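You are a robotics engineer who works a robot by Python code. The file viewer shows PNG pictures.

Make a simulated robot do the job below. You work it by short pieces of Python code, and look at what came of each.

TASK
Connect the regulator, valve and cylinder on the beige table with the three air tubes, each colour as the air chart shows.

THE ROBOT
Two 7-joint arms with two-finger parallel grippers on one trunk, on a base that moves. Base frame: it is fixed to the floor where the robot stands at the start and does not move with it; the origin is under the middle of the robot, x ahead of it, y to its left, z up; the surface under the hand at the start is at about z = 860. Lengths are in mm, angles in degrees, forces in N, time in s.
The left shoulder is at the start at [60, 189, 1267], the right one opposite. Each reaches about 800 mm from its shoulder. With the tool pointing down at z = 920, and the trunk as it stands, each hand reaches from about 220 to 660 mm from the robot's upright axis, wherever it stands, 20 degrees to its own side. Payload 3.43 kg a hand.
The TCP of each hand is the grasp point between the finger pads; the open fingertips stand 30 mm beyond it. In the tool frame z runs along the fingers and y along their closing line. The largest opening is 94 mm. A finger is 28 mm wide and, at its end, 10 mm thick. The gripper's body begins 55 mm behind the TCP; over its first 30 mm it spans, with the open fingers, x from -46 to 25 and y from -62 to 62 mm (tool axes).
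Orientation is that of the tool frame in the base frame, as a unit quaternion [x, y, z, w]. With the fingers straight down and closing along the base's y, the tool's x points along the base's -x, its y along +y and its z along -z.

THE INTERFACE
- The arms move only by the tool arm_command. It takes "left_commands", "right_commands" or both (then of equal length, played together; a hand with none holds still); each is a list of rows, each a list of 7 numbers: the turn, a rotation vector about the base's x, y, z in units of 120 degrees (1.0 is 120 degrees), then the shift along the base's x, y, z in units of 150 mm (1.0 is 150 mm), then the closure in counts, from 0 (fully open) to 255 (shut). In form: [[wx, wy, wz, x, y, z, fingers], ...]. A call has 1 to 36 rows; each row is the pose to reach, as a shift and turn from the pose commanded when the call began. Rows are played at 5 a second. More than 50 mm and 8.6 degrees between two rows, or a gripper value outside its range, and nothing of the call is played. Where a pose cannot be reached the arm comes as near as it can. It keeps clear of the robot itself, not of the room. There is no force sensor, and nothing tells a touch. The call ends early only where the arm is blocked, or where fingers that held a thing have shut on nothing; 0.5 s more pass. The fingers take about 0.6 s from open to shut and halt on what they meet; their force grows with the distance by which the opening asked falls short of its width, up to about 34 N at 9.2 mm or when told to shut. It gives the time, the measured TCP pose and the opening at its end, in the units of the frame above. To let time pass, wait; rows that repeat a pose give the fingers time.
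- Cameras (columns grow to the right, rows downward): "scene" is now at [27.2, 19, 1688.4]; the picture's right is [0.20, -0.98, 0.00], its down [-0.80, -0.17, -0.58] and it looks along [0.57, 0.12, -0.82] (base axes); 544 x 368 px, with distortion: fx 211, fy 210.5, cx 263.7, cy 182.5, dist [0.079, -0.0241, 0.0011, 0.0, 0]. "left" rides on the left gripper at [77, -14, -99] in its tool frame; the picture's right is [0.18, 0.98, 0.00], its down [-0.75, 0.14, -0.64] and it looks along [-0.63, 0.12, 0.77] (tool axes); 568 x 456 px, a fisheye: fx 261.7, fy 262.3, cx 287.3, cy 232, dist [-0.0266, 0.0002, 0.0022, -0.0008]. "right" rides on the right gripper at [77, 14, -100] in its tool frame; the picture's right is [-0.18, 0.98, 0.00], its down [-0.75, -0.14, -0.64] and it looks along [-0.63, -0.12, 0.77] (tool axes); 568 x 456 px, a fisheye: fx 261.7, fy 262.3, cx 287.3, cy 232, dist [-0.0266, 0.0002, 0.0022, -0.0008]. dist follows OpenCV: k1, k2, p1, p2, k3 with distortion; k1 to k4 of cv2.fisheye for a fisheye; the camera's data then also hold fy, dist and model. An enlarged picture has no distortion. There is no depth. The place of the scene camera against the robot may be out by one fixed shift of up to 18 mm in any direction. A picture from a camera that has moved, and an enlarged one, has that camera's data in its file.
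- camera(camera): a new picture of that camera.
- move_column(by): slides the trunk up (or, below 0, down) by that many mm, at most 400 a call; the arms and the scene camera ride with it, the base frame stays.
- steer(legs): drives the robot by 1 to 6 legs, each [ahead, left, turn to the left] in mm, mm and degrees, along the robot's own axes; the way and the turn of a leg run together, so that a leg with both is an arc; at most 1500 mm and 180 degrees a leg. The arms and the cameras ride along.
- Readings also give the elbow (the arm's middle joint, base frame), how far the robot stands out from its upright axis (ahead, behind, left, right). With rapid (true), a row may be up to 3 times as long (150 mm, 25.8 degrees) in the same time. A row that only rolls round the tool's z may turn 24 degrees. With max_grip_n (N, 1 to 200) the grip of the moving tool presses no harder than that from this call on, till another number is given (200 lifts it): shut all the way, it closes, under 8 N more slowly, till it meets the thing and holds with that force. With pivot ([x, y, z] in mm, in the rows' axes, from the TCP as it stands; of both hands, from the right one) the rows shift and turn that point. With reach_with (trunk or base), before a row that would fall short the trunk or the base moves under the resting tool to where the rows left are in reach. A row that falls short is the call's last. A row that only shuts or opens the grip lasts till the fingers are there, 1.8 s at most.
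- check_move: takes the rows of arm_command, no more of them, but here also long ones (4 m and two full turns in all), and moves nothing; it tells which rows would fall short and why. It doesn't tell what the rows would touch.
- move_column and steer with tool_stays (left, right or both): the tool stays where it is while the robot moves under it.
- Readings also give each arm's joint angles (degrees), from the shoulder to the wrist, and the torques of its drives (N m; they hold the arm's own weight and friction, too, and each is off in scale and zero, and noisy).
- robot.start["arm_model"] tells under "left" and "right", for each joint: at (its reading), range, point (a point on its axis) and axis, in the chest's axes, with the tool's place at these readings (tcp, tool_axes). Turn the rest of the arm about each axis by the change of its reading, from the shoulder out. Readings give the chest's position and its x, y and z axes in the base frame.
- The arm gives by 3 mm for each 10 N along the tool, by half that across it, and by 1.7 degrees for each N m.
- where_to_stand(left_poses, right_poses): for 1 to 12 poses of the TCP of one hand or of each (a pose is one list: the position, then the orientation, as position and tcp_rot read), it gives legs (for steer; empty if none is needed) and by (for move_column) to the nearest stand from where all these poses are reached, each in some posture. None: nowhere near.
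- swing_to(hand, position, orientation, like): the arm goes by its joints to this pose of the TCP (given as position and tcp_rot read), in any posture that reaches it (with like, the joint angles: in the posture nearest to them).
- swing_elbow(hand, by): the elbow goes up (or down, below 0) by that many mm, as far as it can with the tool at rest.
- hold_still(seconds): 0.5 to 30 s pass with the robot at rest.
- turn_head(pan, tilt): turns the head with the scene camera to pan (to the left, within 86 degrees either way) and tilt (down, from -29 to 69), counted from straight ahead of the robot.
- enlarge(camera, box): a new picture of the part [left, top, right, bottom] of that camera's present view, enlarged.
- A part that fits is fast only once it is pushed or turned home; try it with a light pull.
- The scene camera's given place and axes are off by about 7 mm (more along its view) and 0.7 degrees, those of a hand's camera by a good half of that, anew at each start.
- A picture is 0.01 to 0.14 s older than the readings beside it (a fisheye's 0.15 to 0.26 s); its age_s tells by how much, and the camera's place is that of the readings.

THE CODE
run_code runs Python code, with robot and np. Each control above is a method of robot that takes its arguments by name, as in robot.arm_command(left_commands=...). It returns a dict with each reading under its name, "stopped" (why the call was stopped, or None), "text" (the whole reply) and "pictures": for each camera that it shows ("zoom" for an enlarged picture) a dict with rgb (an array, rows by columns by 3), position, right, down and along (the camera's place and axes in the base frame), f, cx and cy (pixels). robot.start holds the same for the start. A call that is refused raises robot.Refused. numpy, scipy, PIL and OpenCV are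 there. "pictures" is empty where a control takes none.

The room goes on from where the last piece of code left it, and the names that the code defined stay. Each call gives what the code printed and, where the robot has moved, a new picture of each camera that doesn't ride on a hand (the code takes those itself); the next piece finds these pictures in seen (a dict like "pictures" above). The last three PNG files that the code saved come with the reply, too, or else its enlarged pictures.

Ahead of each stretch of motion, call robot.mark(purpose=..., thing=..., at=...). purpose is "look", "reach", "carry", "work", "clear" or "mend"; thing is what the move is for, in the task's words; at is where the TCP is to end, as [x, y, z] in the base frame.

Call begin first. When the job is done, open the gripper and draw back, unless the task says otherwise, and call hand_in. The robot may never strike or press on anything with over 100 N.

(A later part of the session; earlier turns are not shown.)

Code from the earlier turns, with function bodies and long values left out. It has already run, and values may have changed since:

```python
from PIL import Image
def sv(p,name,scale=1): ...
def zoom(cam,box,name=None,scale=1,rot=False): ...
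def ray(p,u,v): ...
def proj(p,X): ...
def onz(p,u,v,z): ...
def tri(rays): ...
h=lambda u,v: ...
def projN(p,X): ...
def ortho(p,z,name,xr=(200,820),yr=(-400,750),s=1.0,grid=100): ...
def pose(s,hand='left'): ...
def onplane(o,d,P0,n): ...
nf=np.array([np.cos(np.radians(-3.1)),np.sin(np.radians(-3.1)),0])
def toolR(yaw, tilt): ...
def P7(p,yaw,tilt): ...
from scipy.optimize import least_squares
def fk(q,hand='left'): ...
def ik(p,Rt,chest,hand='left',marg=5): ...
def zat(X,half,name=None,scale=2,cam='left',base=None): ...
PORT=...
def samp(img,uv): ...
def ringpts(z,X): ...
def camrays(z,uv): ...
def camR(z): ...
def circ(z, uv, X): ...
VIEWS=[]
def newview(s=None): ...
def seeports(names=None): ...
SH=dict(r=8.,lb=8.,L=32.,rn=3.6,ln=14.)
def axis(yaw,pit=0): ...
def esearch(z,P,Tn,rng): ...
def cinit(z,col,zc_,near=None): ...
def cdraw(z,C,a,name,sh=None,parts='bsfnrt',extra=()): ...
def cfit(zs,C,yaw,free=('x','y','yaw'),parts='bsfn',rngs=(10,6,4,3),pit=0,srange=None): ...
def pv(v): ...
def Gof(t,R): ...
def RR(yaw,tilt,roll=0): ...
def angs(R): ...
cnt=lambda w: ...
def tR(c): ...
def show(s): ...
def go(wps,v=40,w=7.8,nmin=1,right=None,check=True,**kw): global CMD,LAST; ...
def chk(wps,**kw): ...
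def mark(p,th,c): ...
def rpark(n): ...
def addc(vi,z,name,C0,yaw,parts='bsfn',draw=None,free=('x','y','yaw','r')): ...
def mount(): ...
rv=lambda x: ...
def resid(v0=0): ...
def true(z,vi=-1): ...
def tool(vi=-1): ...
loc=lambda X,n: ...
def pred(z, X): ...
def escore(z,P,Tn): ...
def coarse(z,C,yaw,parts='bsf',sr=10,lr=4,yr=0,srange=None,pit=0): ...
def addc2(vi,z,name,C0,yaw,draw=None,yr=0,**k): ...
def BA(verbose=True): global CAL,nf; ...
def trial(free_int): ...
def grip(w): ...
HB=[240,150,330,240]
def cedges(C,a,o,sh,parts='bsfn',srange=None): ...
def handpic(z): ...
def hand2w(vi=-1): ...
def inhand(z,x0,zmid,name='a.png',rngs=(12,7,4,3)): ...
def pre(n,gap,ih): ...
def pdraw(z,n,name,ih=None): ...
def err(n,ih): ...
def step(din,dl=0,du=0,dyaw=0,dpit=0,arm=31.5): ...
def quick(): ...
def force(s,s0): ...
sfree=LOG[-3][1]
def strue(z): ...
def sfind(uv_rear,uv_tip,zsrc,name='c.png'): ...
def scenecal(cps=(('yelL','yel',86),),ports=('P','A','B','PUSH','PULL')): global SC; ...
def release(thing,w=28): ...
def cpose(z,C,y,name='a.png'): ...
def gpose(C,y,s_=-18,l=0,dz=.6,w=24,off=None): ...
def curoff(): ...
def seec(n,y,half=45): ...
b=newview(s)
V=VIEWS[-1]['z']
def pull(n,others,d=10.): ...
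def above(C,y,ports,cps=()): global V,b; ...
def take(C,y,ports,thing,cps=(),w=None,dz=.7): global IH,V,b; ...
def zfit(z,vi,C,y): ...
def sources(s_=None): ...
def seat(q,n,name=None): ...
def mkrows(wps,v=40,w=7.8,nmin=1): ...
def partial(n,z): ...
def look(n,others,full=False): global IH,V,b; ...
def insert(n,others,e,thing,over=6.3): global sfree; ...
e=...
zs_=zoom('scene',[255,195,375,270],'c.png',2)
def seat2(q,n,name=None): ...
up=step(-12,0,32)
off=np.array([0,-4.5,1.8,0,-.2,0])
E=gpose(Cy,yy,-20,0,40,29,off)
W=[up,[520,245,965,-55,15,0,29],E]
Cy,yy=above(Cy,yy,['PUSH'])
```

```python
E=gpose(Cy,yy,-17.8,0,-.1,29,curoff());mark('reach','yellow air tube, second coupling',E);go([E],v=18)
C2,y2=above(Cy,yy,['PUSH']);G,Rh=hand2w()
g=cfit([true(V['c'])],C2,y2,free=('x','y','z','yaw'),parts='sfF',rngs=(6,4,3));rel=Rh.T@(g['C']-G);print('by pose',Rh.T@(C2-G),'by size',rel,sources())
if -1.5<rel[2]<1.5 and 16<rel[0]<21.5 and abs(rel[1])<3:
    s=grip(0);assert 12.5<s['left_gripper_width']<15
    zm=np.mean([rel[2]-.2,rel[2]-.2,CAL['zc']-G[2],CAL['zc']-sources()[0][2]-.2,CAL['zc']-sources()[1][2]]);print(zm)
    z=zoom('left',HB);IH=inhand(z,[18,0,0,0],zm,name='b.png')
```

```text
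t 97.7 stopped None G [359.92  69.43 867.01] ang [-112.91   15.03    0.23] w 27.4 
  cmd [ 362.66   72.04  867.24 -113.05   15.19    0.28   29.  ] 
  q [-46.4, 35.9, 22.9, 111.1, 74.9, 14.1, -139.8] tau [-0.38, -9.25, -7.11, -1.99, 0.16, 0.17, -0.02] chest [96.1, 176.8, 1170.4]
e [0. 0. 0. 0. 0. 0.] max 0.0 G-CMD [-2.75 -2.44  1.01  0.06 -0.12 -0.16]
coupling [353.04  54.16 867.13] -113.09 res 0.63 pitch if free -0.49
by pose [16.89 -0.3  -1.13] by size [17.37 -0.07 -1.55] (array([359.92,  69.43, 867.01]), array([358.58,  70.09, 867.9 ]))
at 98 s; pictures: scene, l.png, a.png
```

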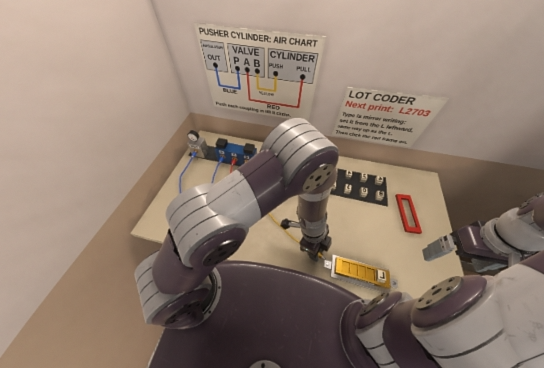

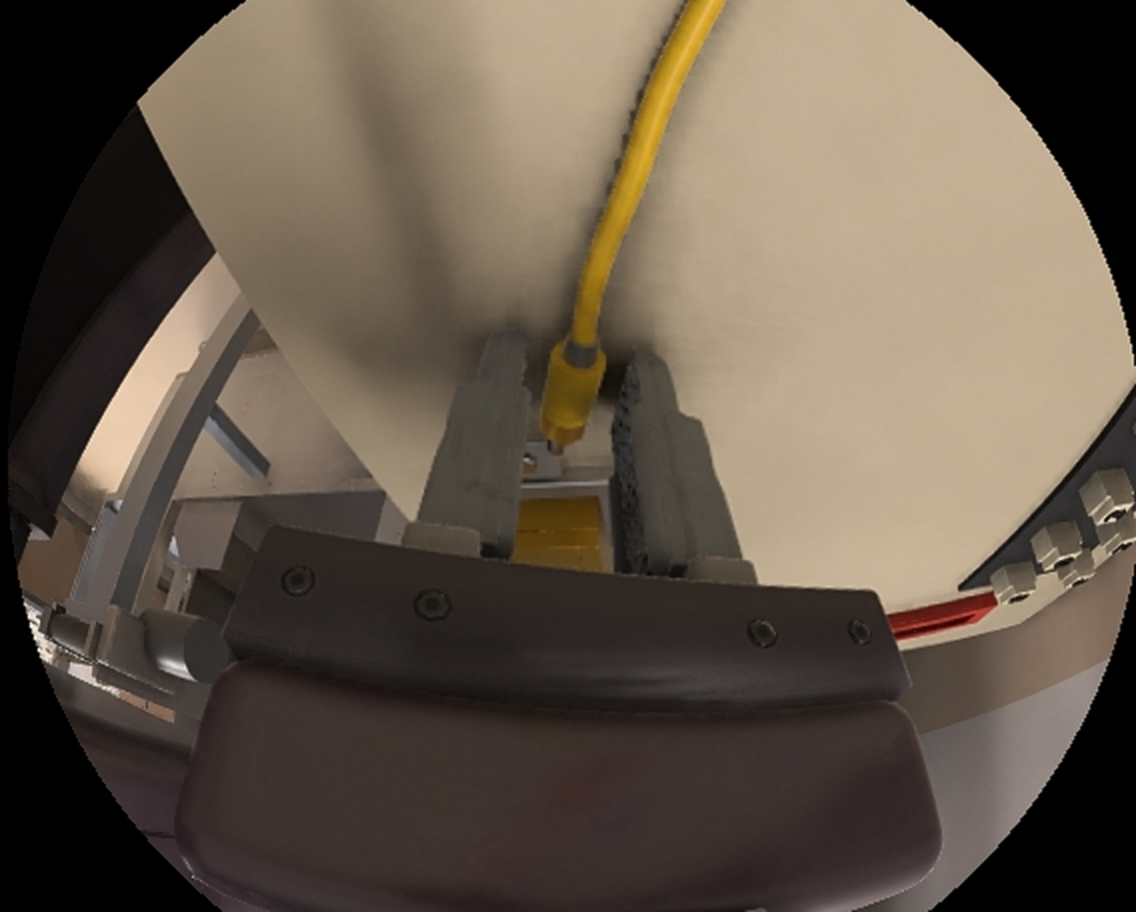

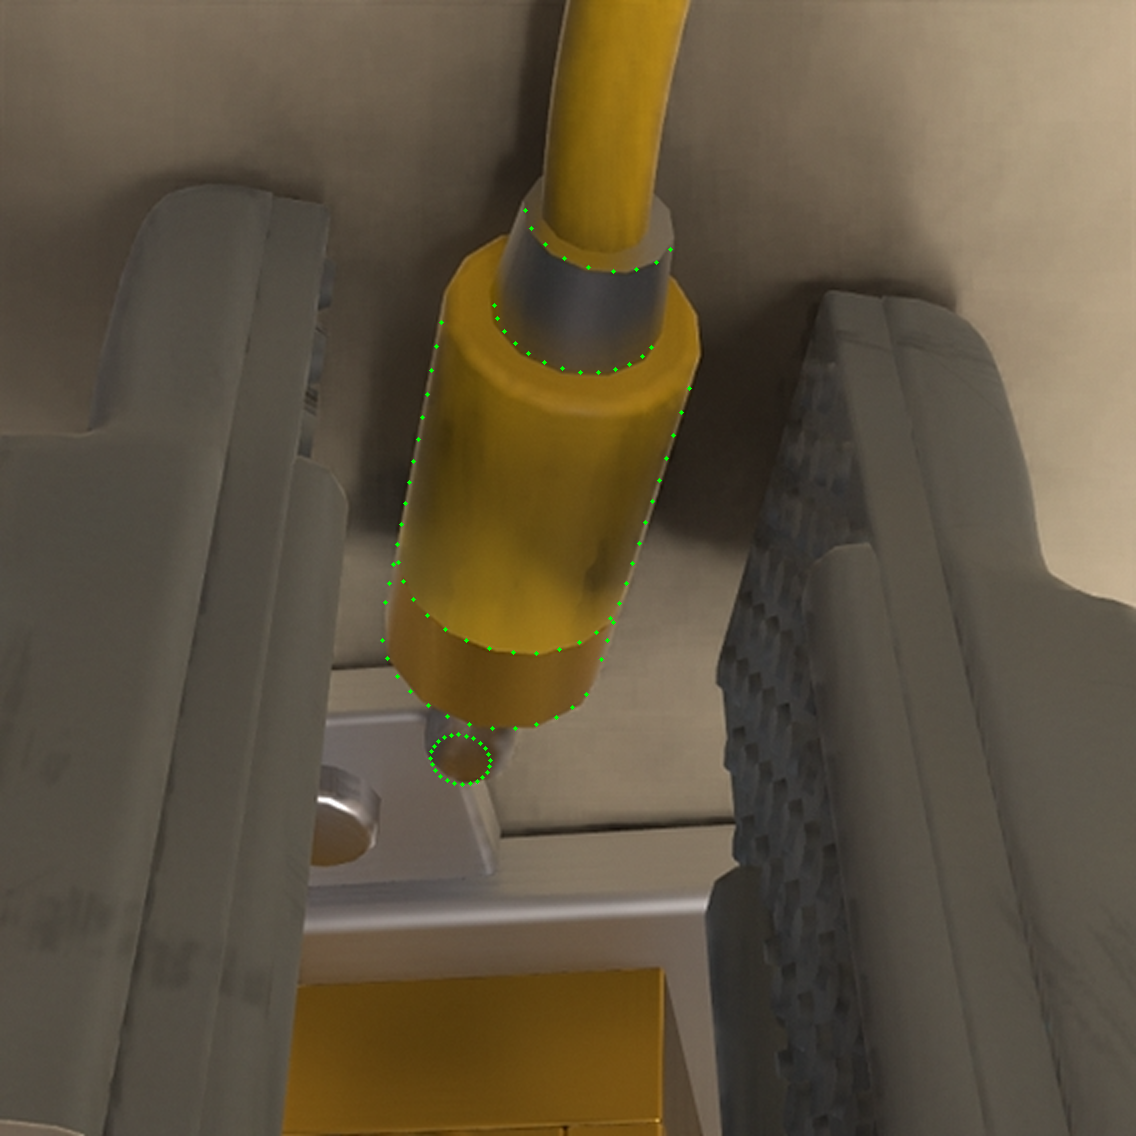

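```python
s=grip(0);assert 12.5<s['left_gripper_width']<15
z=zoom('left',HB);IH=inhand(z,[17.3,0,0,0],-.8)
assert abs(IH['x'][3])<5
DOFF=np.array([0,-2.2,1.1,.2,-.25,0])
E=pre('PUSH',10,IH)
W=[[372,88,900,-108,15,0,0],[470,195,945,-60,15,0,0],[580,284,920,-9,15,0,0],E];chk(W)
mark('carry','yellow air tube to cylinder PUSH',E)
s=go(W,v=36)
e=look('PUSH',['*PULL','*B','*A']);sv(b,'l.png',2)
for n in('PULL','B','A'):seat2(true(V[n]),n)
```

```text
t 98.3 stopped None G [359.82  71.03 867.41] ang [-112.91   15.03    0.23] w 13.9 
  cmd [ 362.66   72.04  867.24 -113.05   15.19    0.28    0.  ] 
  q [-46.5, 35.9, 22.6, 111.3, 74.6, 14.1, -139.5] tau [-0.38, -8.67, -7.01, -2.0, 0.13, 0.31, 0.01] chest [96.1, 176.9, 1170.4]
in hand: shoulder,y,yaw,pitch [17.08  0.03  0.56 -0.42] res 0.46 tip [31.08  0.33 -1.03]
18 every row is in reach
t 102.2 stopped None G [628.78 287.58 906.2 ] ang [-4.13 15.75  0.22] w 13.9 
  cmd [630.25 290.45 904.2   -4.31  15.67   0.     0.  ] 
  q [-9.9, 55.5, -13.0, 111.0, -9.4, 11.0, 15.1] tau [-0.12, -10.9, -8.27, -3.54, -0.12, -0.44, 0.03] chest [97.0, 177.1, 1171.6]
e [0. 0. 0. 0. 0. 0.] max 0.0 G-CMD [ 0.01 -2.87  0.45  0.07  0.03  0.24]
PULL partial 80 [ 0.82 -0.19] 0.43
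B partial 93 [0.23 0.46] 0.33
A partial 82 [-0.08  0.5 ] 0.25
PUSH partial 38 [0.52 0.21] 0.18
e [-0.44 -0.53  0.11 -0.08  0.01  0.04] max 1.0 G-CMD [-0.45 -3.45  0.54  0.11  0.03  0.16]
in hand: shoulder,y,yaw,pitch [17.15 -0.09 -0.27 -0.12] res 0.45 tip [31.15 -0.24 -0.86]
tip rel. to port (in,left,up), yaw, pitch: [-10.3   -1.9   -0.24  -0.92   0.58]
PULL gap -0.08 yaw,pitch [-0.33  0.01] brass showing 7.83 res 0.22
B gap 0.04 yaw,pitch [-0.72  0.57] brass showing 7.58 res 0.24
A gap 0.04 yaw,pitch [0.33 0.4 ] brass showing 7.55 res 0.26
at 102 s; pictures: scene, a.png, b.png, l.png
```

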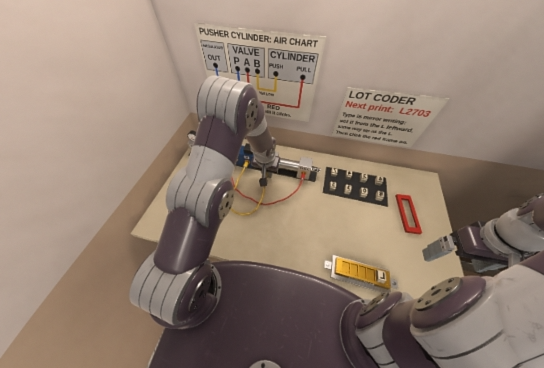

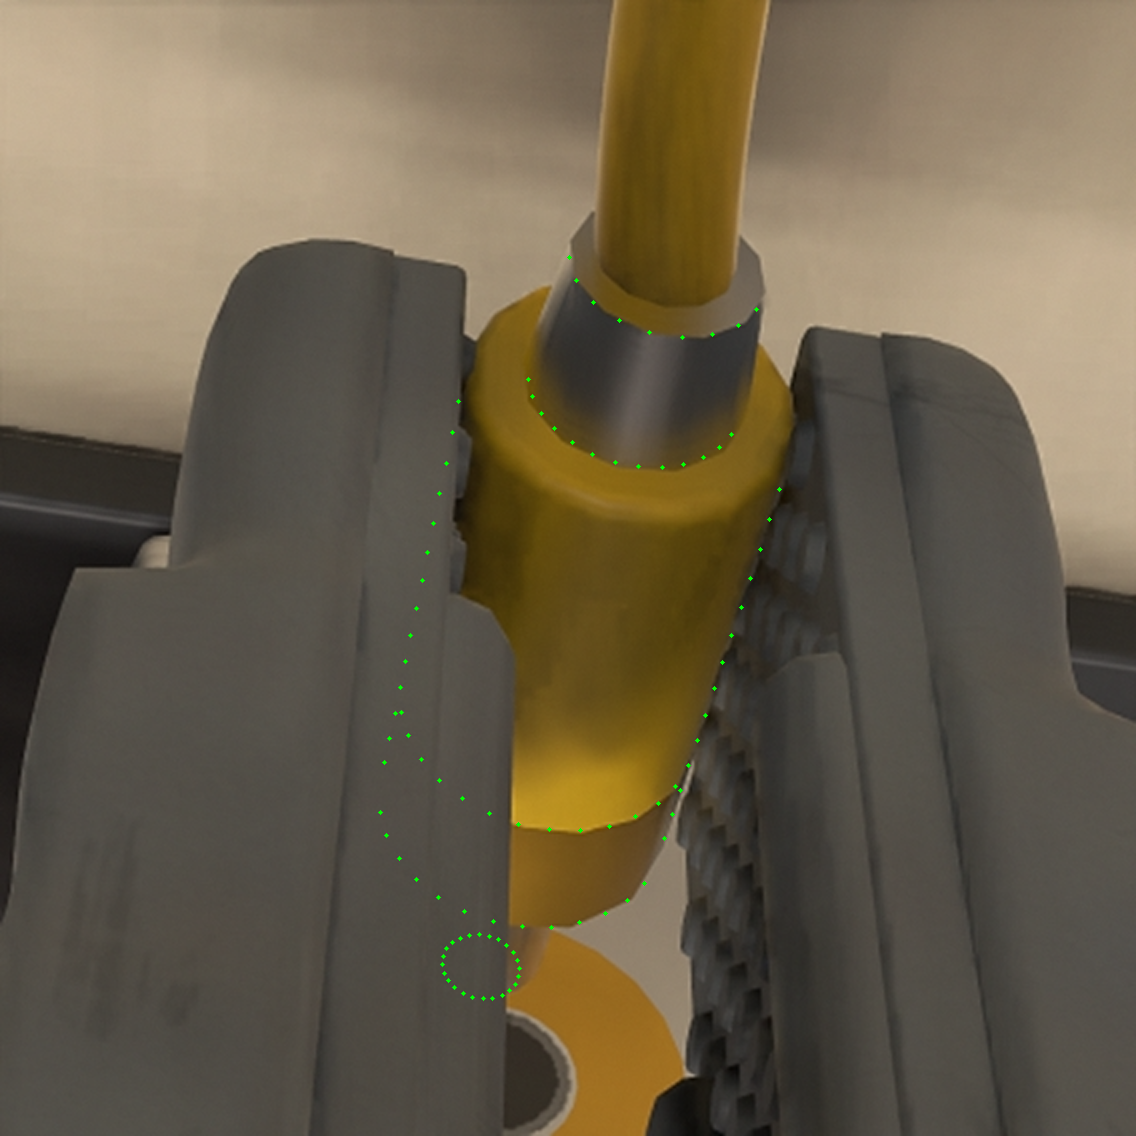

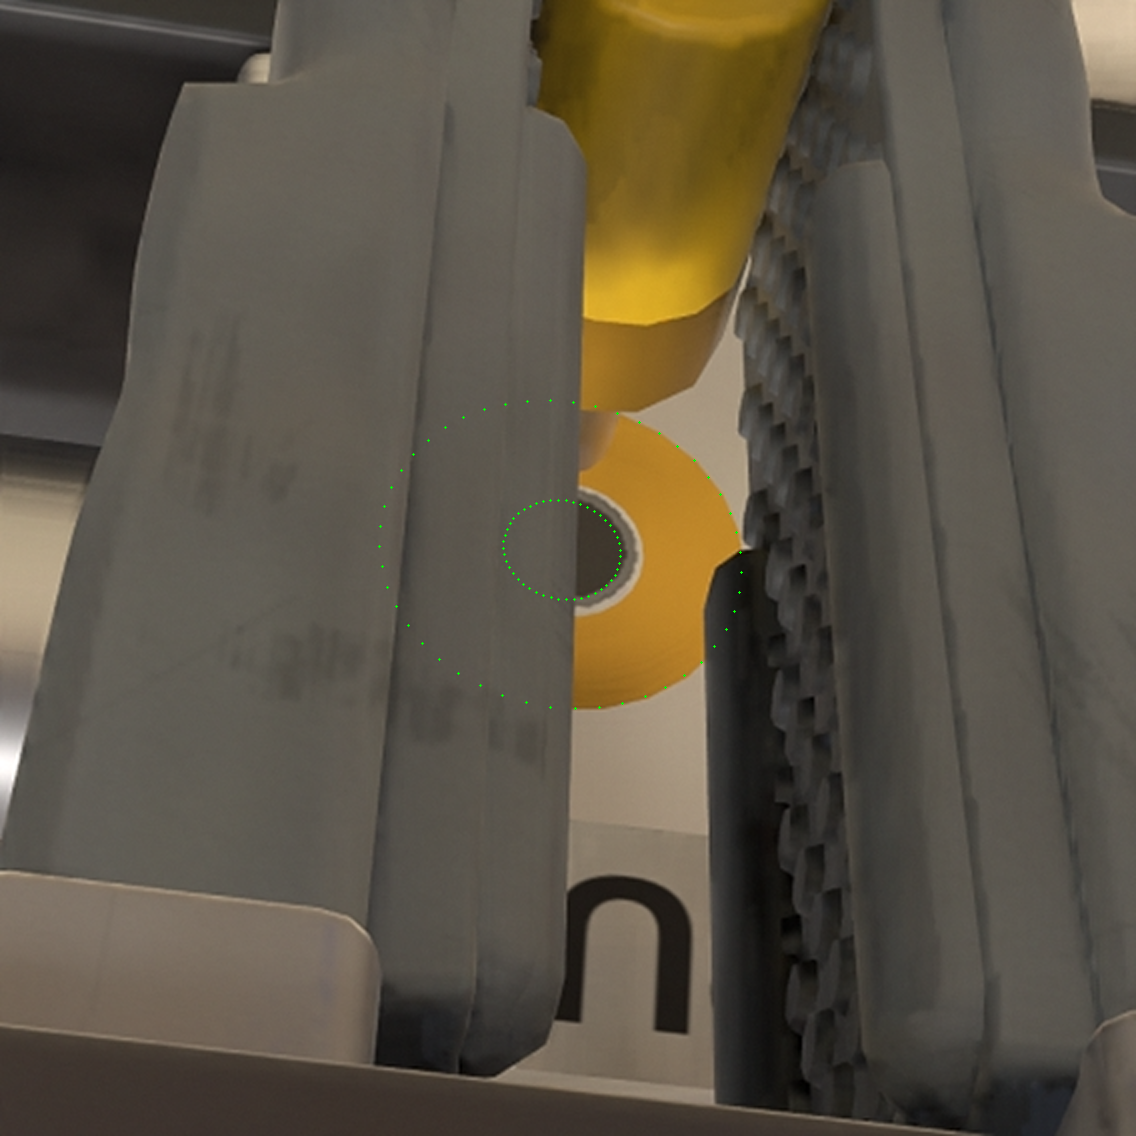

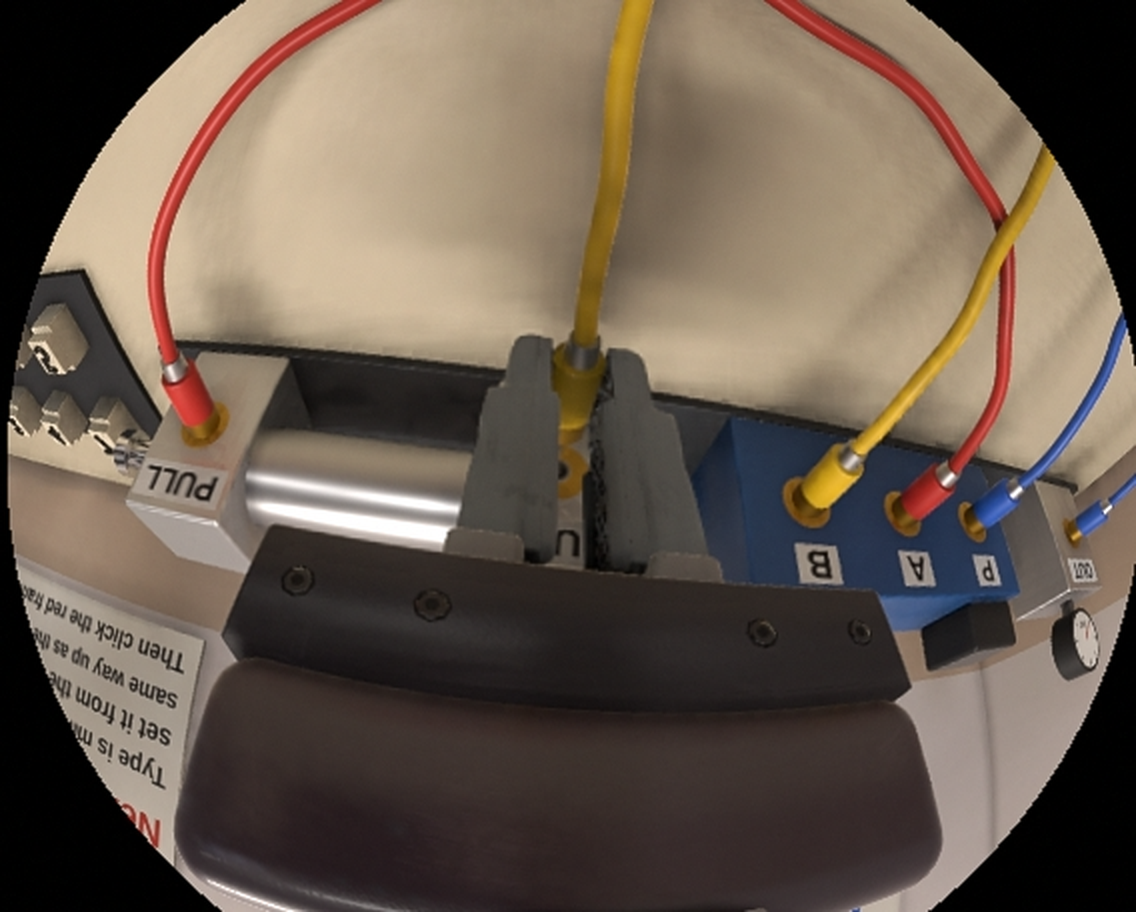

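```python
e[1]*=1.15
e=insert('PUSH',['*PULL','*B'],e,'yellow air tube into cylinder PUSH',over=8.5)
Image.open('a.png').save('pushed.png')
if e[0]>13.2: e=pull('PUSH',['*PULL','*B'],12.)
```

```text
t 103.4 stopped None G [638.03 290.88 905.78] ang [-4.13 15.64  0.22] w 13.9 
  cmd [638.15 291.71 904.74  -4.31  15.67   0.     0.  ] 
  q [-9.4, 56.1, -13.3, 109.3, -7.6, 12.4, 12.8] tau [-0.42, -10.86, -8.18, -3.47, -0.12, -0.46, 0.05] chest [97.2, 177.2, 1171.6]
e [0. 0. 0. 0. 0. 0.] max 0.0 G-CMD [-1.34 -2.17  2.14  0.12 -0.05  0.15]
PULL partial 83 [-0.39  0.11] 0.25
B partial 93 [0.4  0.24] 0.51
PUSH partial 37 [0.13 0.15] 0.13
e [ 0.45 -0.12 -0.49 -0.01  0.    0.01] max 0.4 G-CMD [-0.89 -2.28  1.64  0.13 -0.05  0.14]
in hand: shoulder,y,yaw,pitch [17.17 -0.1  -0.25 -0.07] res 0.57 tip [31.17 -0.24 -0.84]
tip rel. to port (in,left,up), yaw, pitch: [-2.99  1.    1.39 -0.88  0.55]
too far off
at 104 s; pictures: scene, a.png, b.png, pushed.png
```

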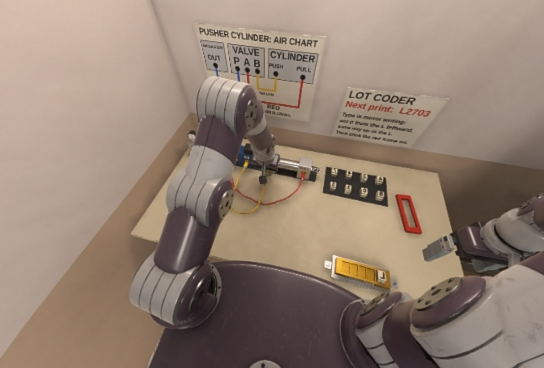

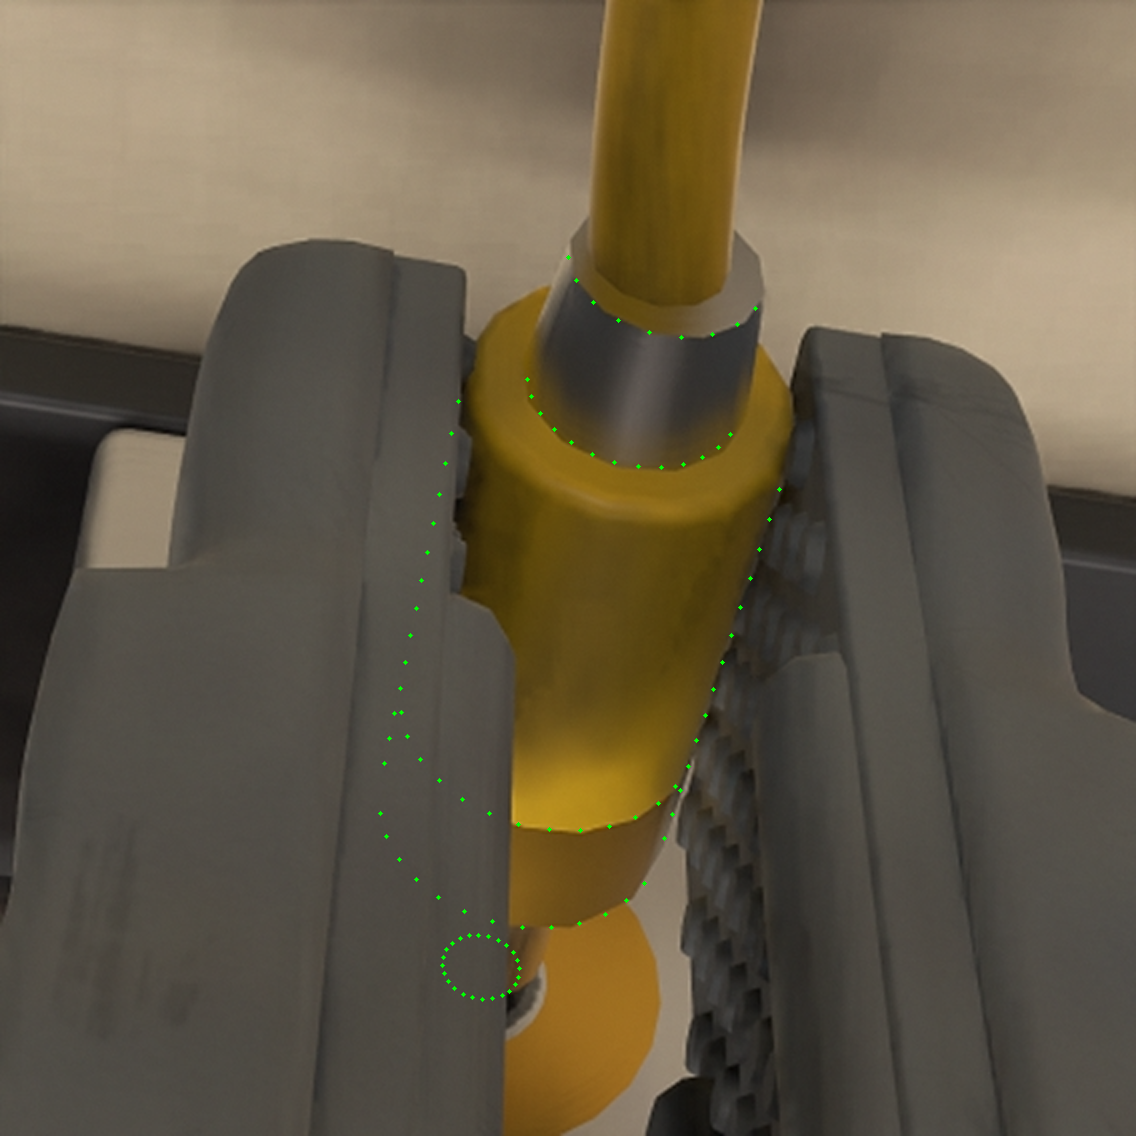

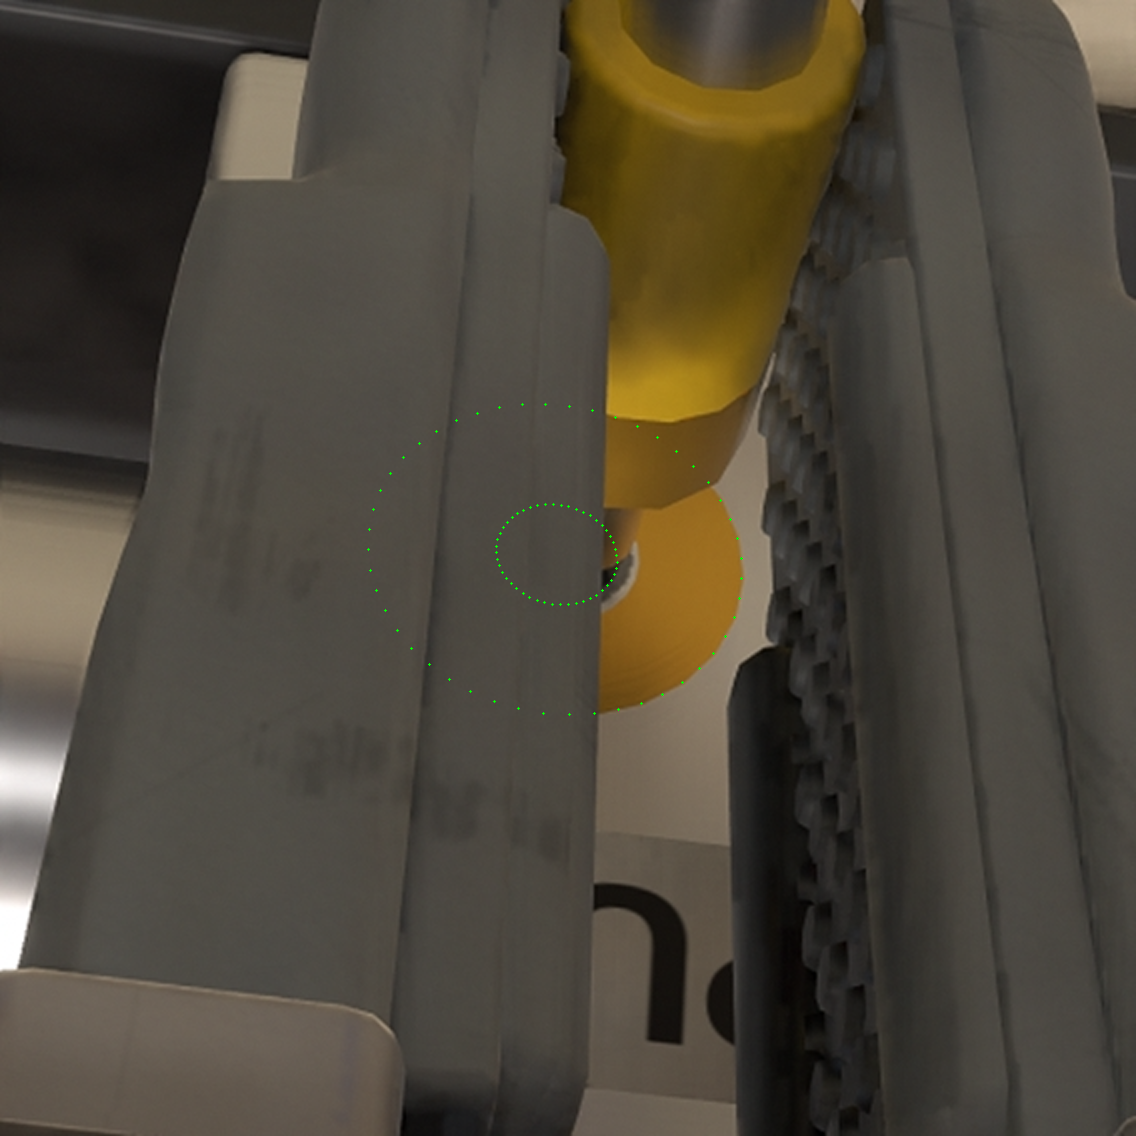

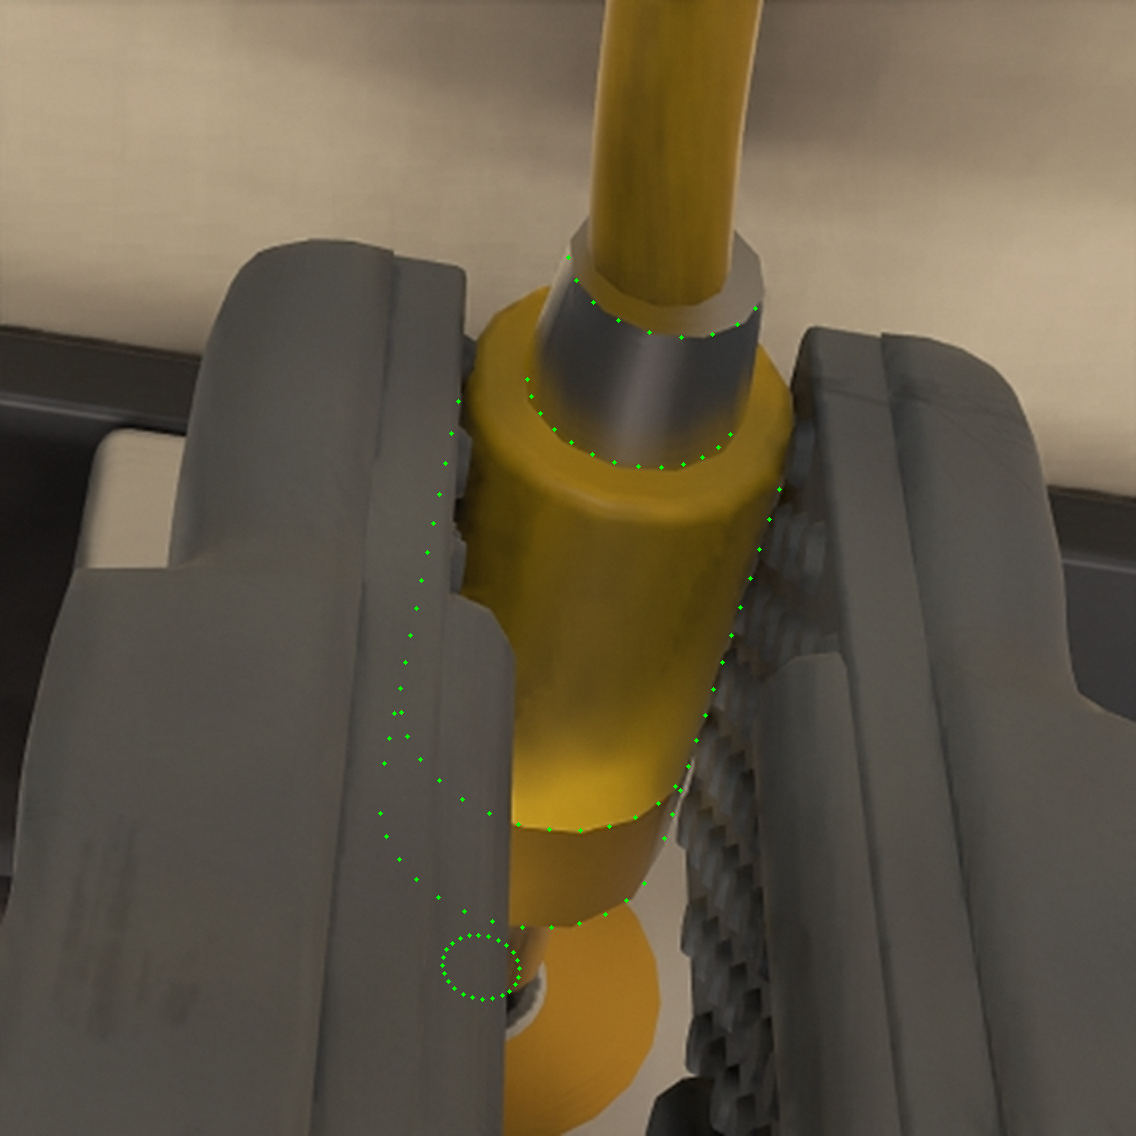

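```python
sfree=go([step(1.2,-.7,-1.1)],v=5);e=look('PUSH',['*PULL','*B'])
if np.hypot(e[1],e[2])<1.2:
    s=go([step(1,-e[1]*.6,-e[2]*.6+.1),step(14.5-e[0]+8.5,-e[1]*.6,-e[2]*.6+.4)],v=5);force(s,sfree)
    e=look('PUSH',['*PULL','*B']);Image.open('a.png').save('pushed.png')
    if e[0]>13.2: e=pull('PUSH',['*PULL','*B'],12.)
```

```text
t 104.2 stopped None G [638.03 288.68 905.08] ang [-4.13 15.64  0.22] w 13.9 
  cmd [639.3  290.94 903.64  -4.31  15.67   0.     0.  ] 
  q [-9.5, 56.5, -13.3, 108.7, -7.7, 12.5, 13.0] tau [-0.4, -10.98, -8.25, -3.26, -0.1, -0.47, 0.02] chest [97.3, 177.1, 1171.6]
e [0. 0. 0. 0. 0. 0.] max 0.0 G-CMD [-0.94 -2.39  1.39  0.01 -0.02  0.15]
PULL partial 78 [-0.87 -0.79] 0.22
B partial 92 [ 0.65 -0.42] 0.5
PUSH partial 40 [ 0.26 -0.61] 0.13
e [ 0.85 -0.24 -0.03 -0.02 -0.    0.05] max 0.7 G-CMD [-0.08 -2.58  1.36  0.06 -0.02  0.13]
in hand: shoulder,y,yaw,pitch [17.2  -0.12 -0.19  0.03] res 0.51 tip [31.19 -0.23 -0.78]
tip rel. to port (in,left,up), yaw, pitch: [-0.95  0.04  0.07 -0.88  0.68]
t 106.0 stopped None G [652.52 286.85 906.47] ang [-4.12 14.71  0.3 ] w 13.9 
  cmd [663.2  289.43 904.    -4.31  15.67   0.     0.  ] 
  q [-9.3, 59.3, -14.2, 102.9, -5.3, 17.6, 10.3] tau [0.06, -12.88, -12.91, -10.37, -0.29, -4.52, -0.07] chest [91.2, 176.8, 1171.5]
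force by hand (in,left,up) [19.94 -0.77 -6.54]
e [0. 0. 0. 0. 0. 0.] max 0.0 G-CMD [-11.72  -2.02   1.85   0.14  -0.99   0.27]
PULL partial 78 [-2.03 -1.84] 0.16
B partial 90 [ 1.49 -1.38] 0.79
e [ 1.77 -0.06  0.09 -0.04 -0.01  0.04] max 1.4 G-CMD [-9.93 -2.08  1.96  0.18 -0.97  0.23]
in hand: shoulder,y,yaw,pitch [17.16 -0.2  -0.08 -0.06] res 0.56 tip [31.16 -0.25 -0.83]
tip rel. to port (in,left,up), yaw, pitch: [13.09 -0.06  0.46 -0.66 -0.37]
at 106 s; pictures: scene, a.png, b.png, pushed.png
```

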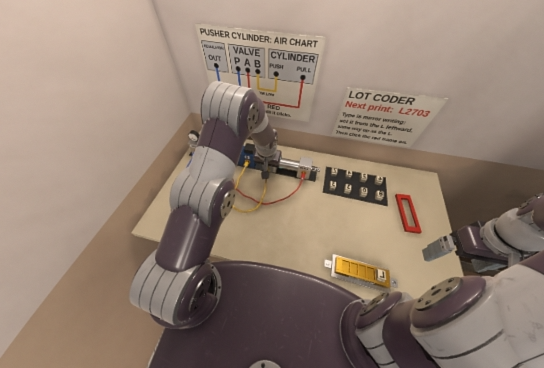

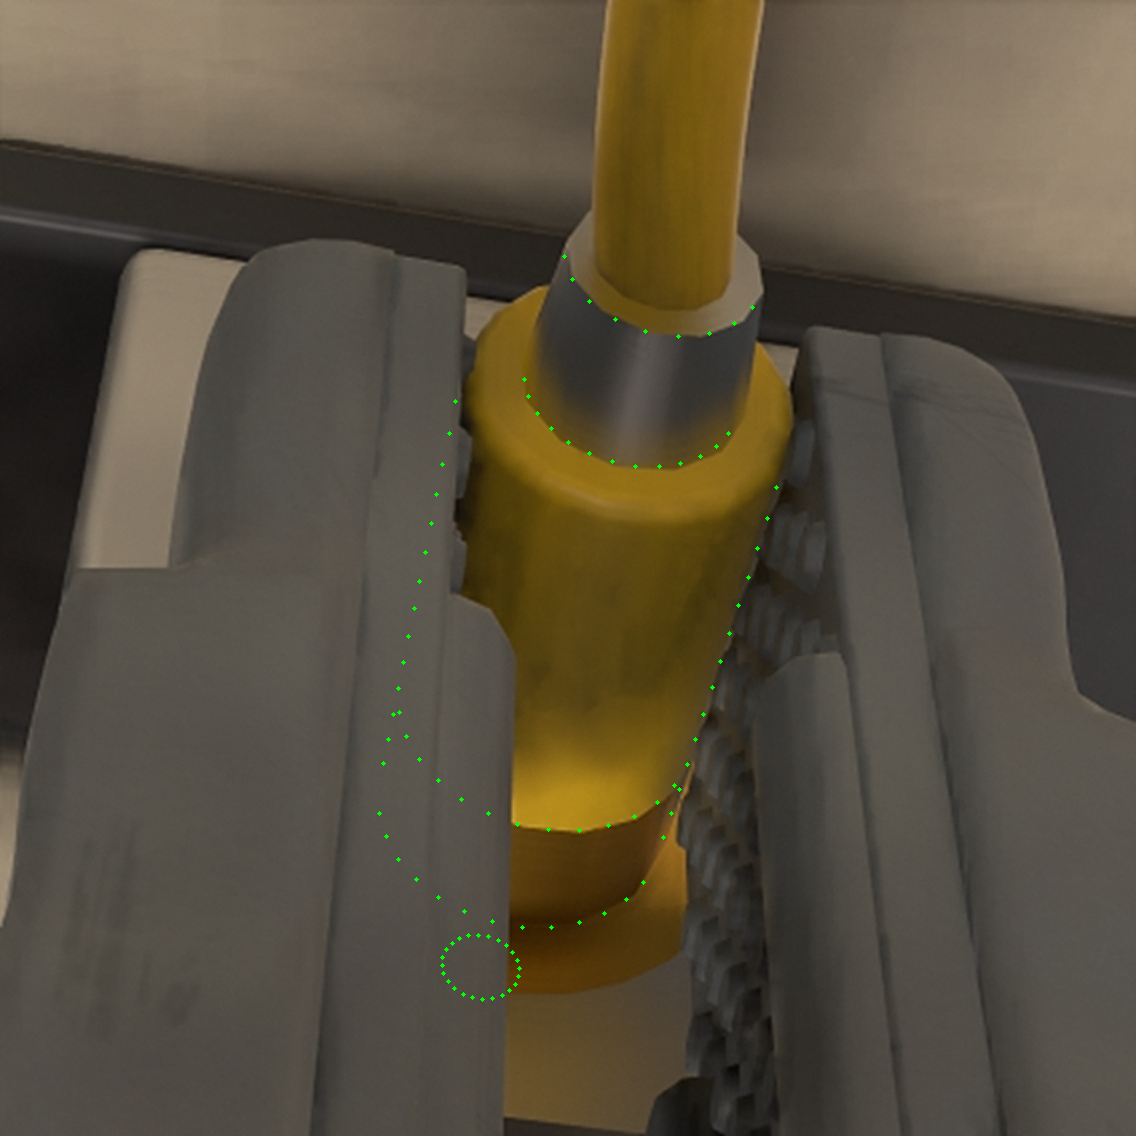

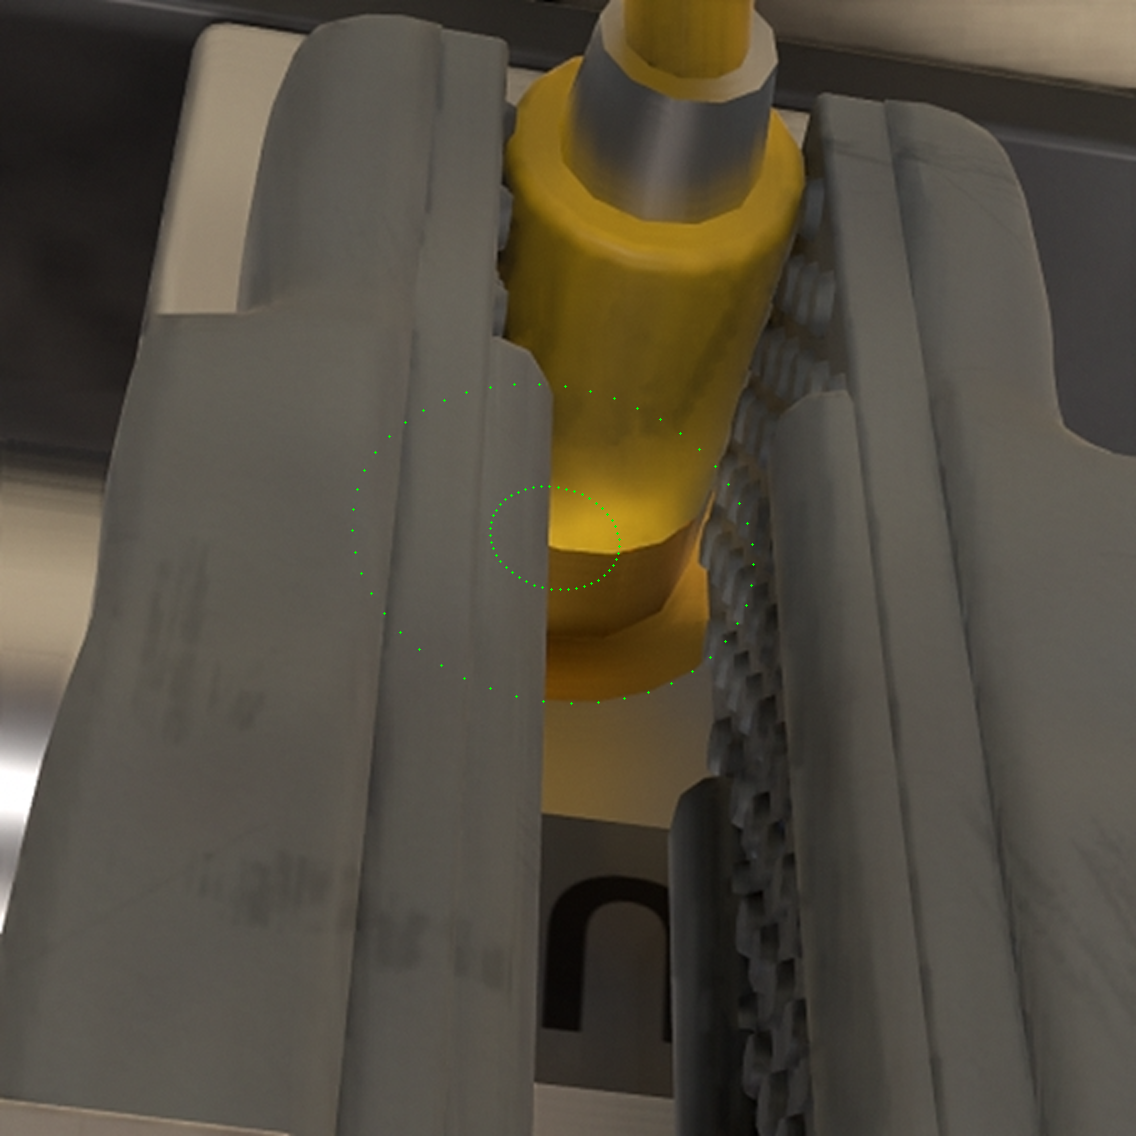

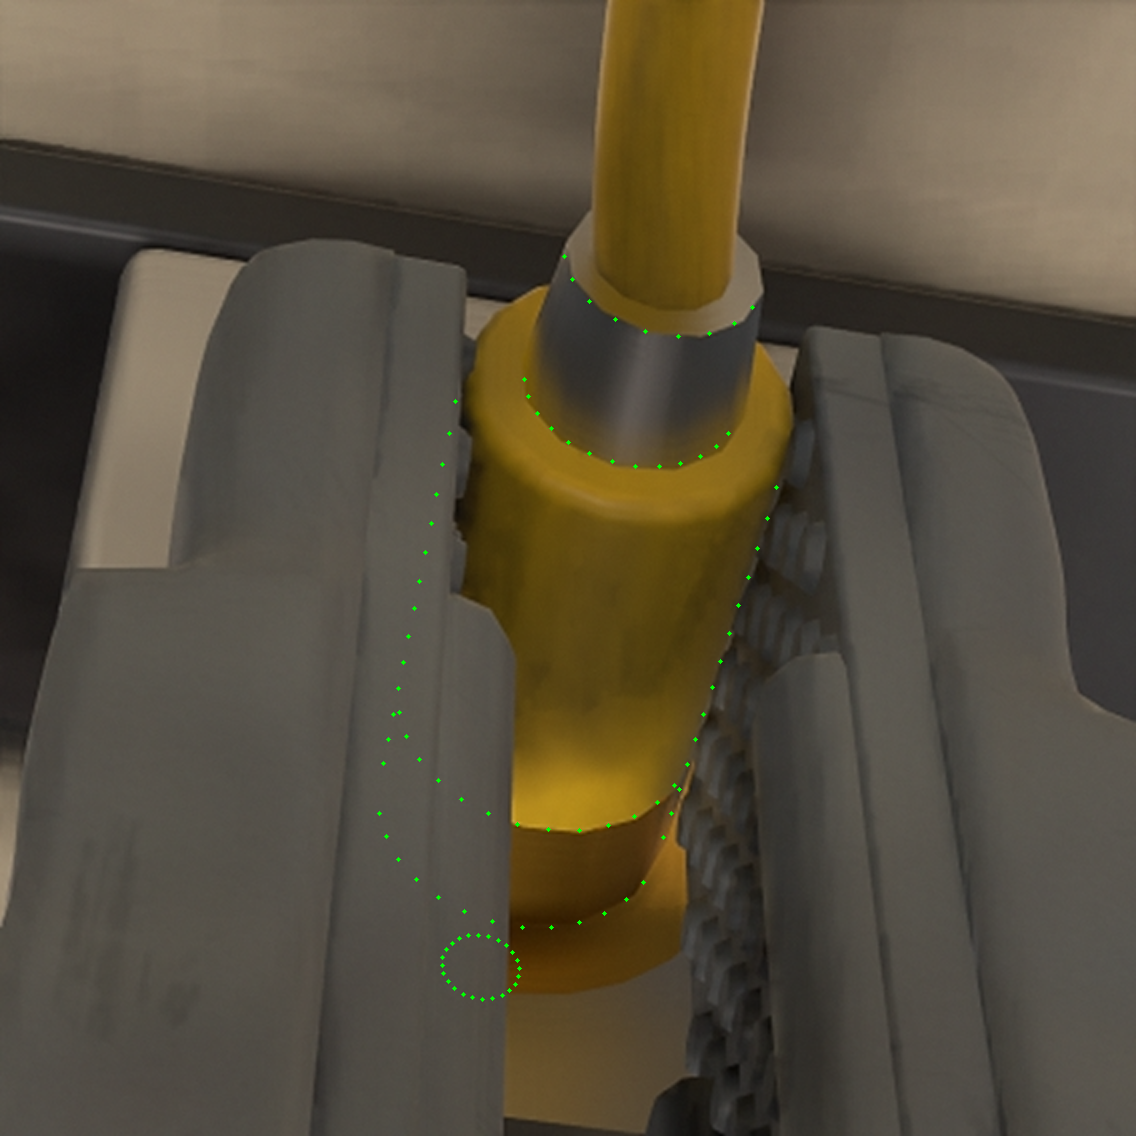

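```python
e=pull('PUSH',['*PULL','*B'],12.3)
```

```text
t 107.1 stopped None G [653.88 288.22 906.1 ] ang [-4.26 15.75  0.13] w 13.9 
  cmd [650.93 290.2  904.    -4.31  15.67   0.     0.  ] 
  q [-9.2, 58.0, -13.6, 105.2, -5.9, 14.7, 10.9] tau [0.01, -10.56, -6.99, -2.22, -0.05, 0.54, -0.06] chest [97.3, 177.0, 1171.3]
force by hand (in,left,up) [-4.55  1.11  1.72]
e [0. 0. 0. 0. 0. 0.] max 0.0 G-CMD [ 2.24 -2.85  1.45  0.1   0.11  0.  ]
PULL partial 78 [-0.21 -0.07] 0.44
B partial 91 [ 0.14 -0.41] 0.47
e [ 0.19  0.08  0.09  0.04 -0.   -0.03] max 0.4 G-CMD [ 2.45 -2.76  1.55  0.08  0.12  0.04]
in hand: shoulder,y,yaw,pitch [17.12 -0.14  0.33 -0.14] res 0.67 tip [31.12  0.04 -0.88]
tip rel. to port (in,left,up), yaw, pitch: [13.17  0.26  0.6  -0.35  0.64]
at 107 s; pictures: scene, a.png, b.png
```

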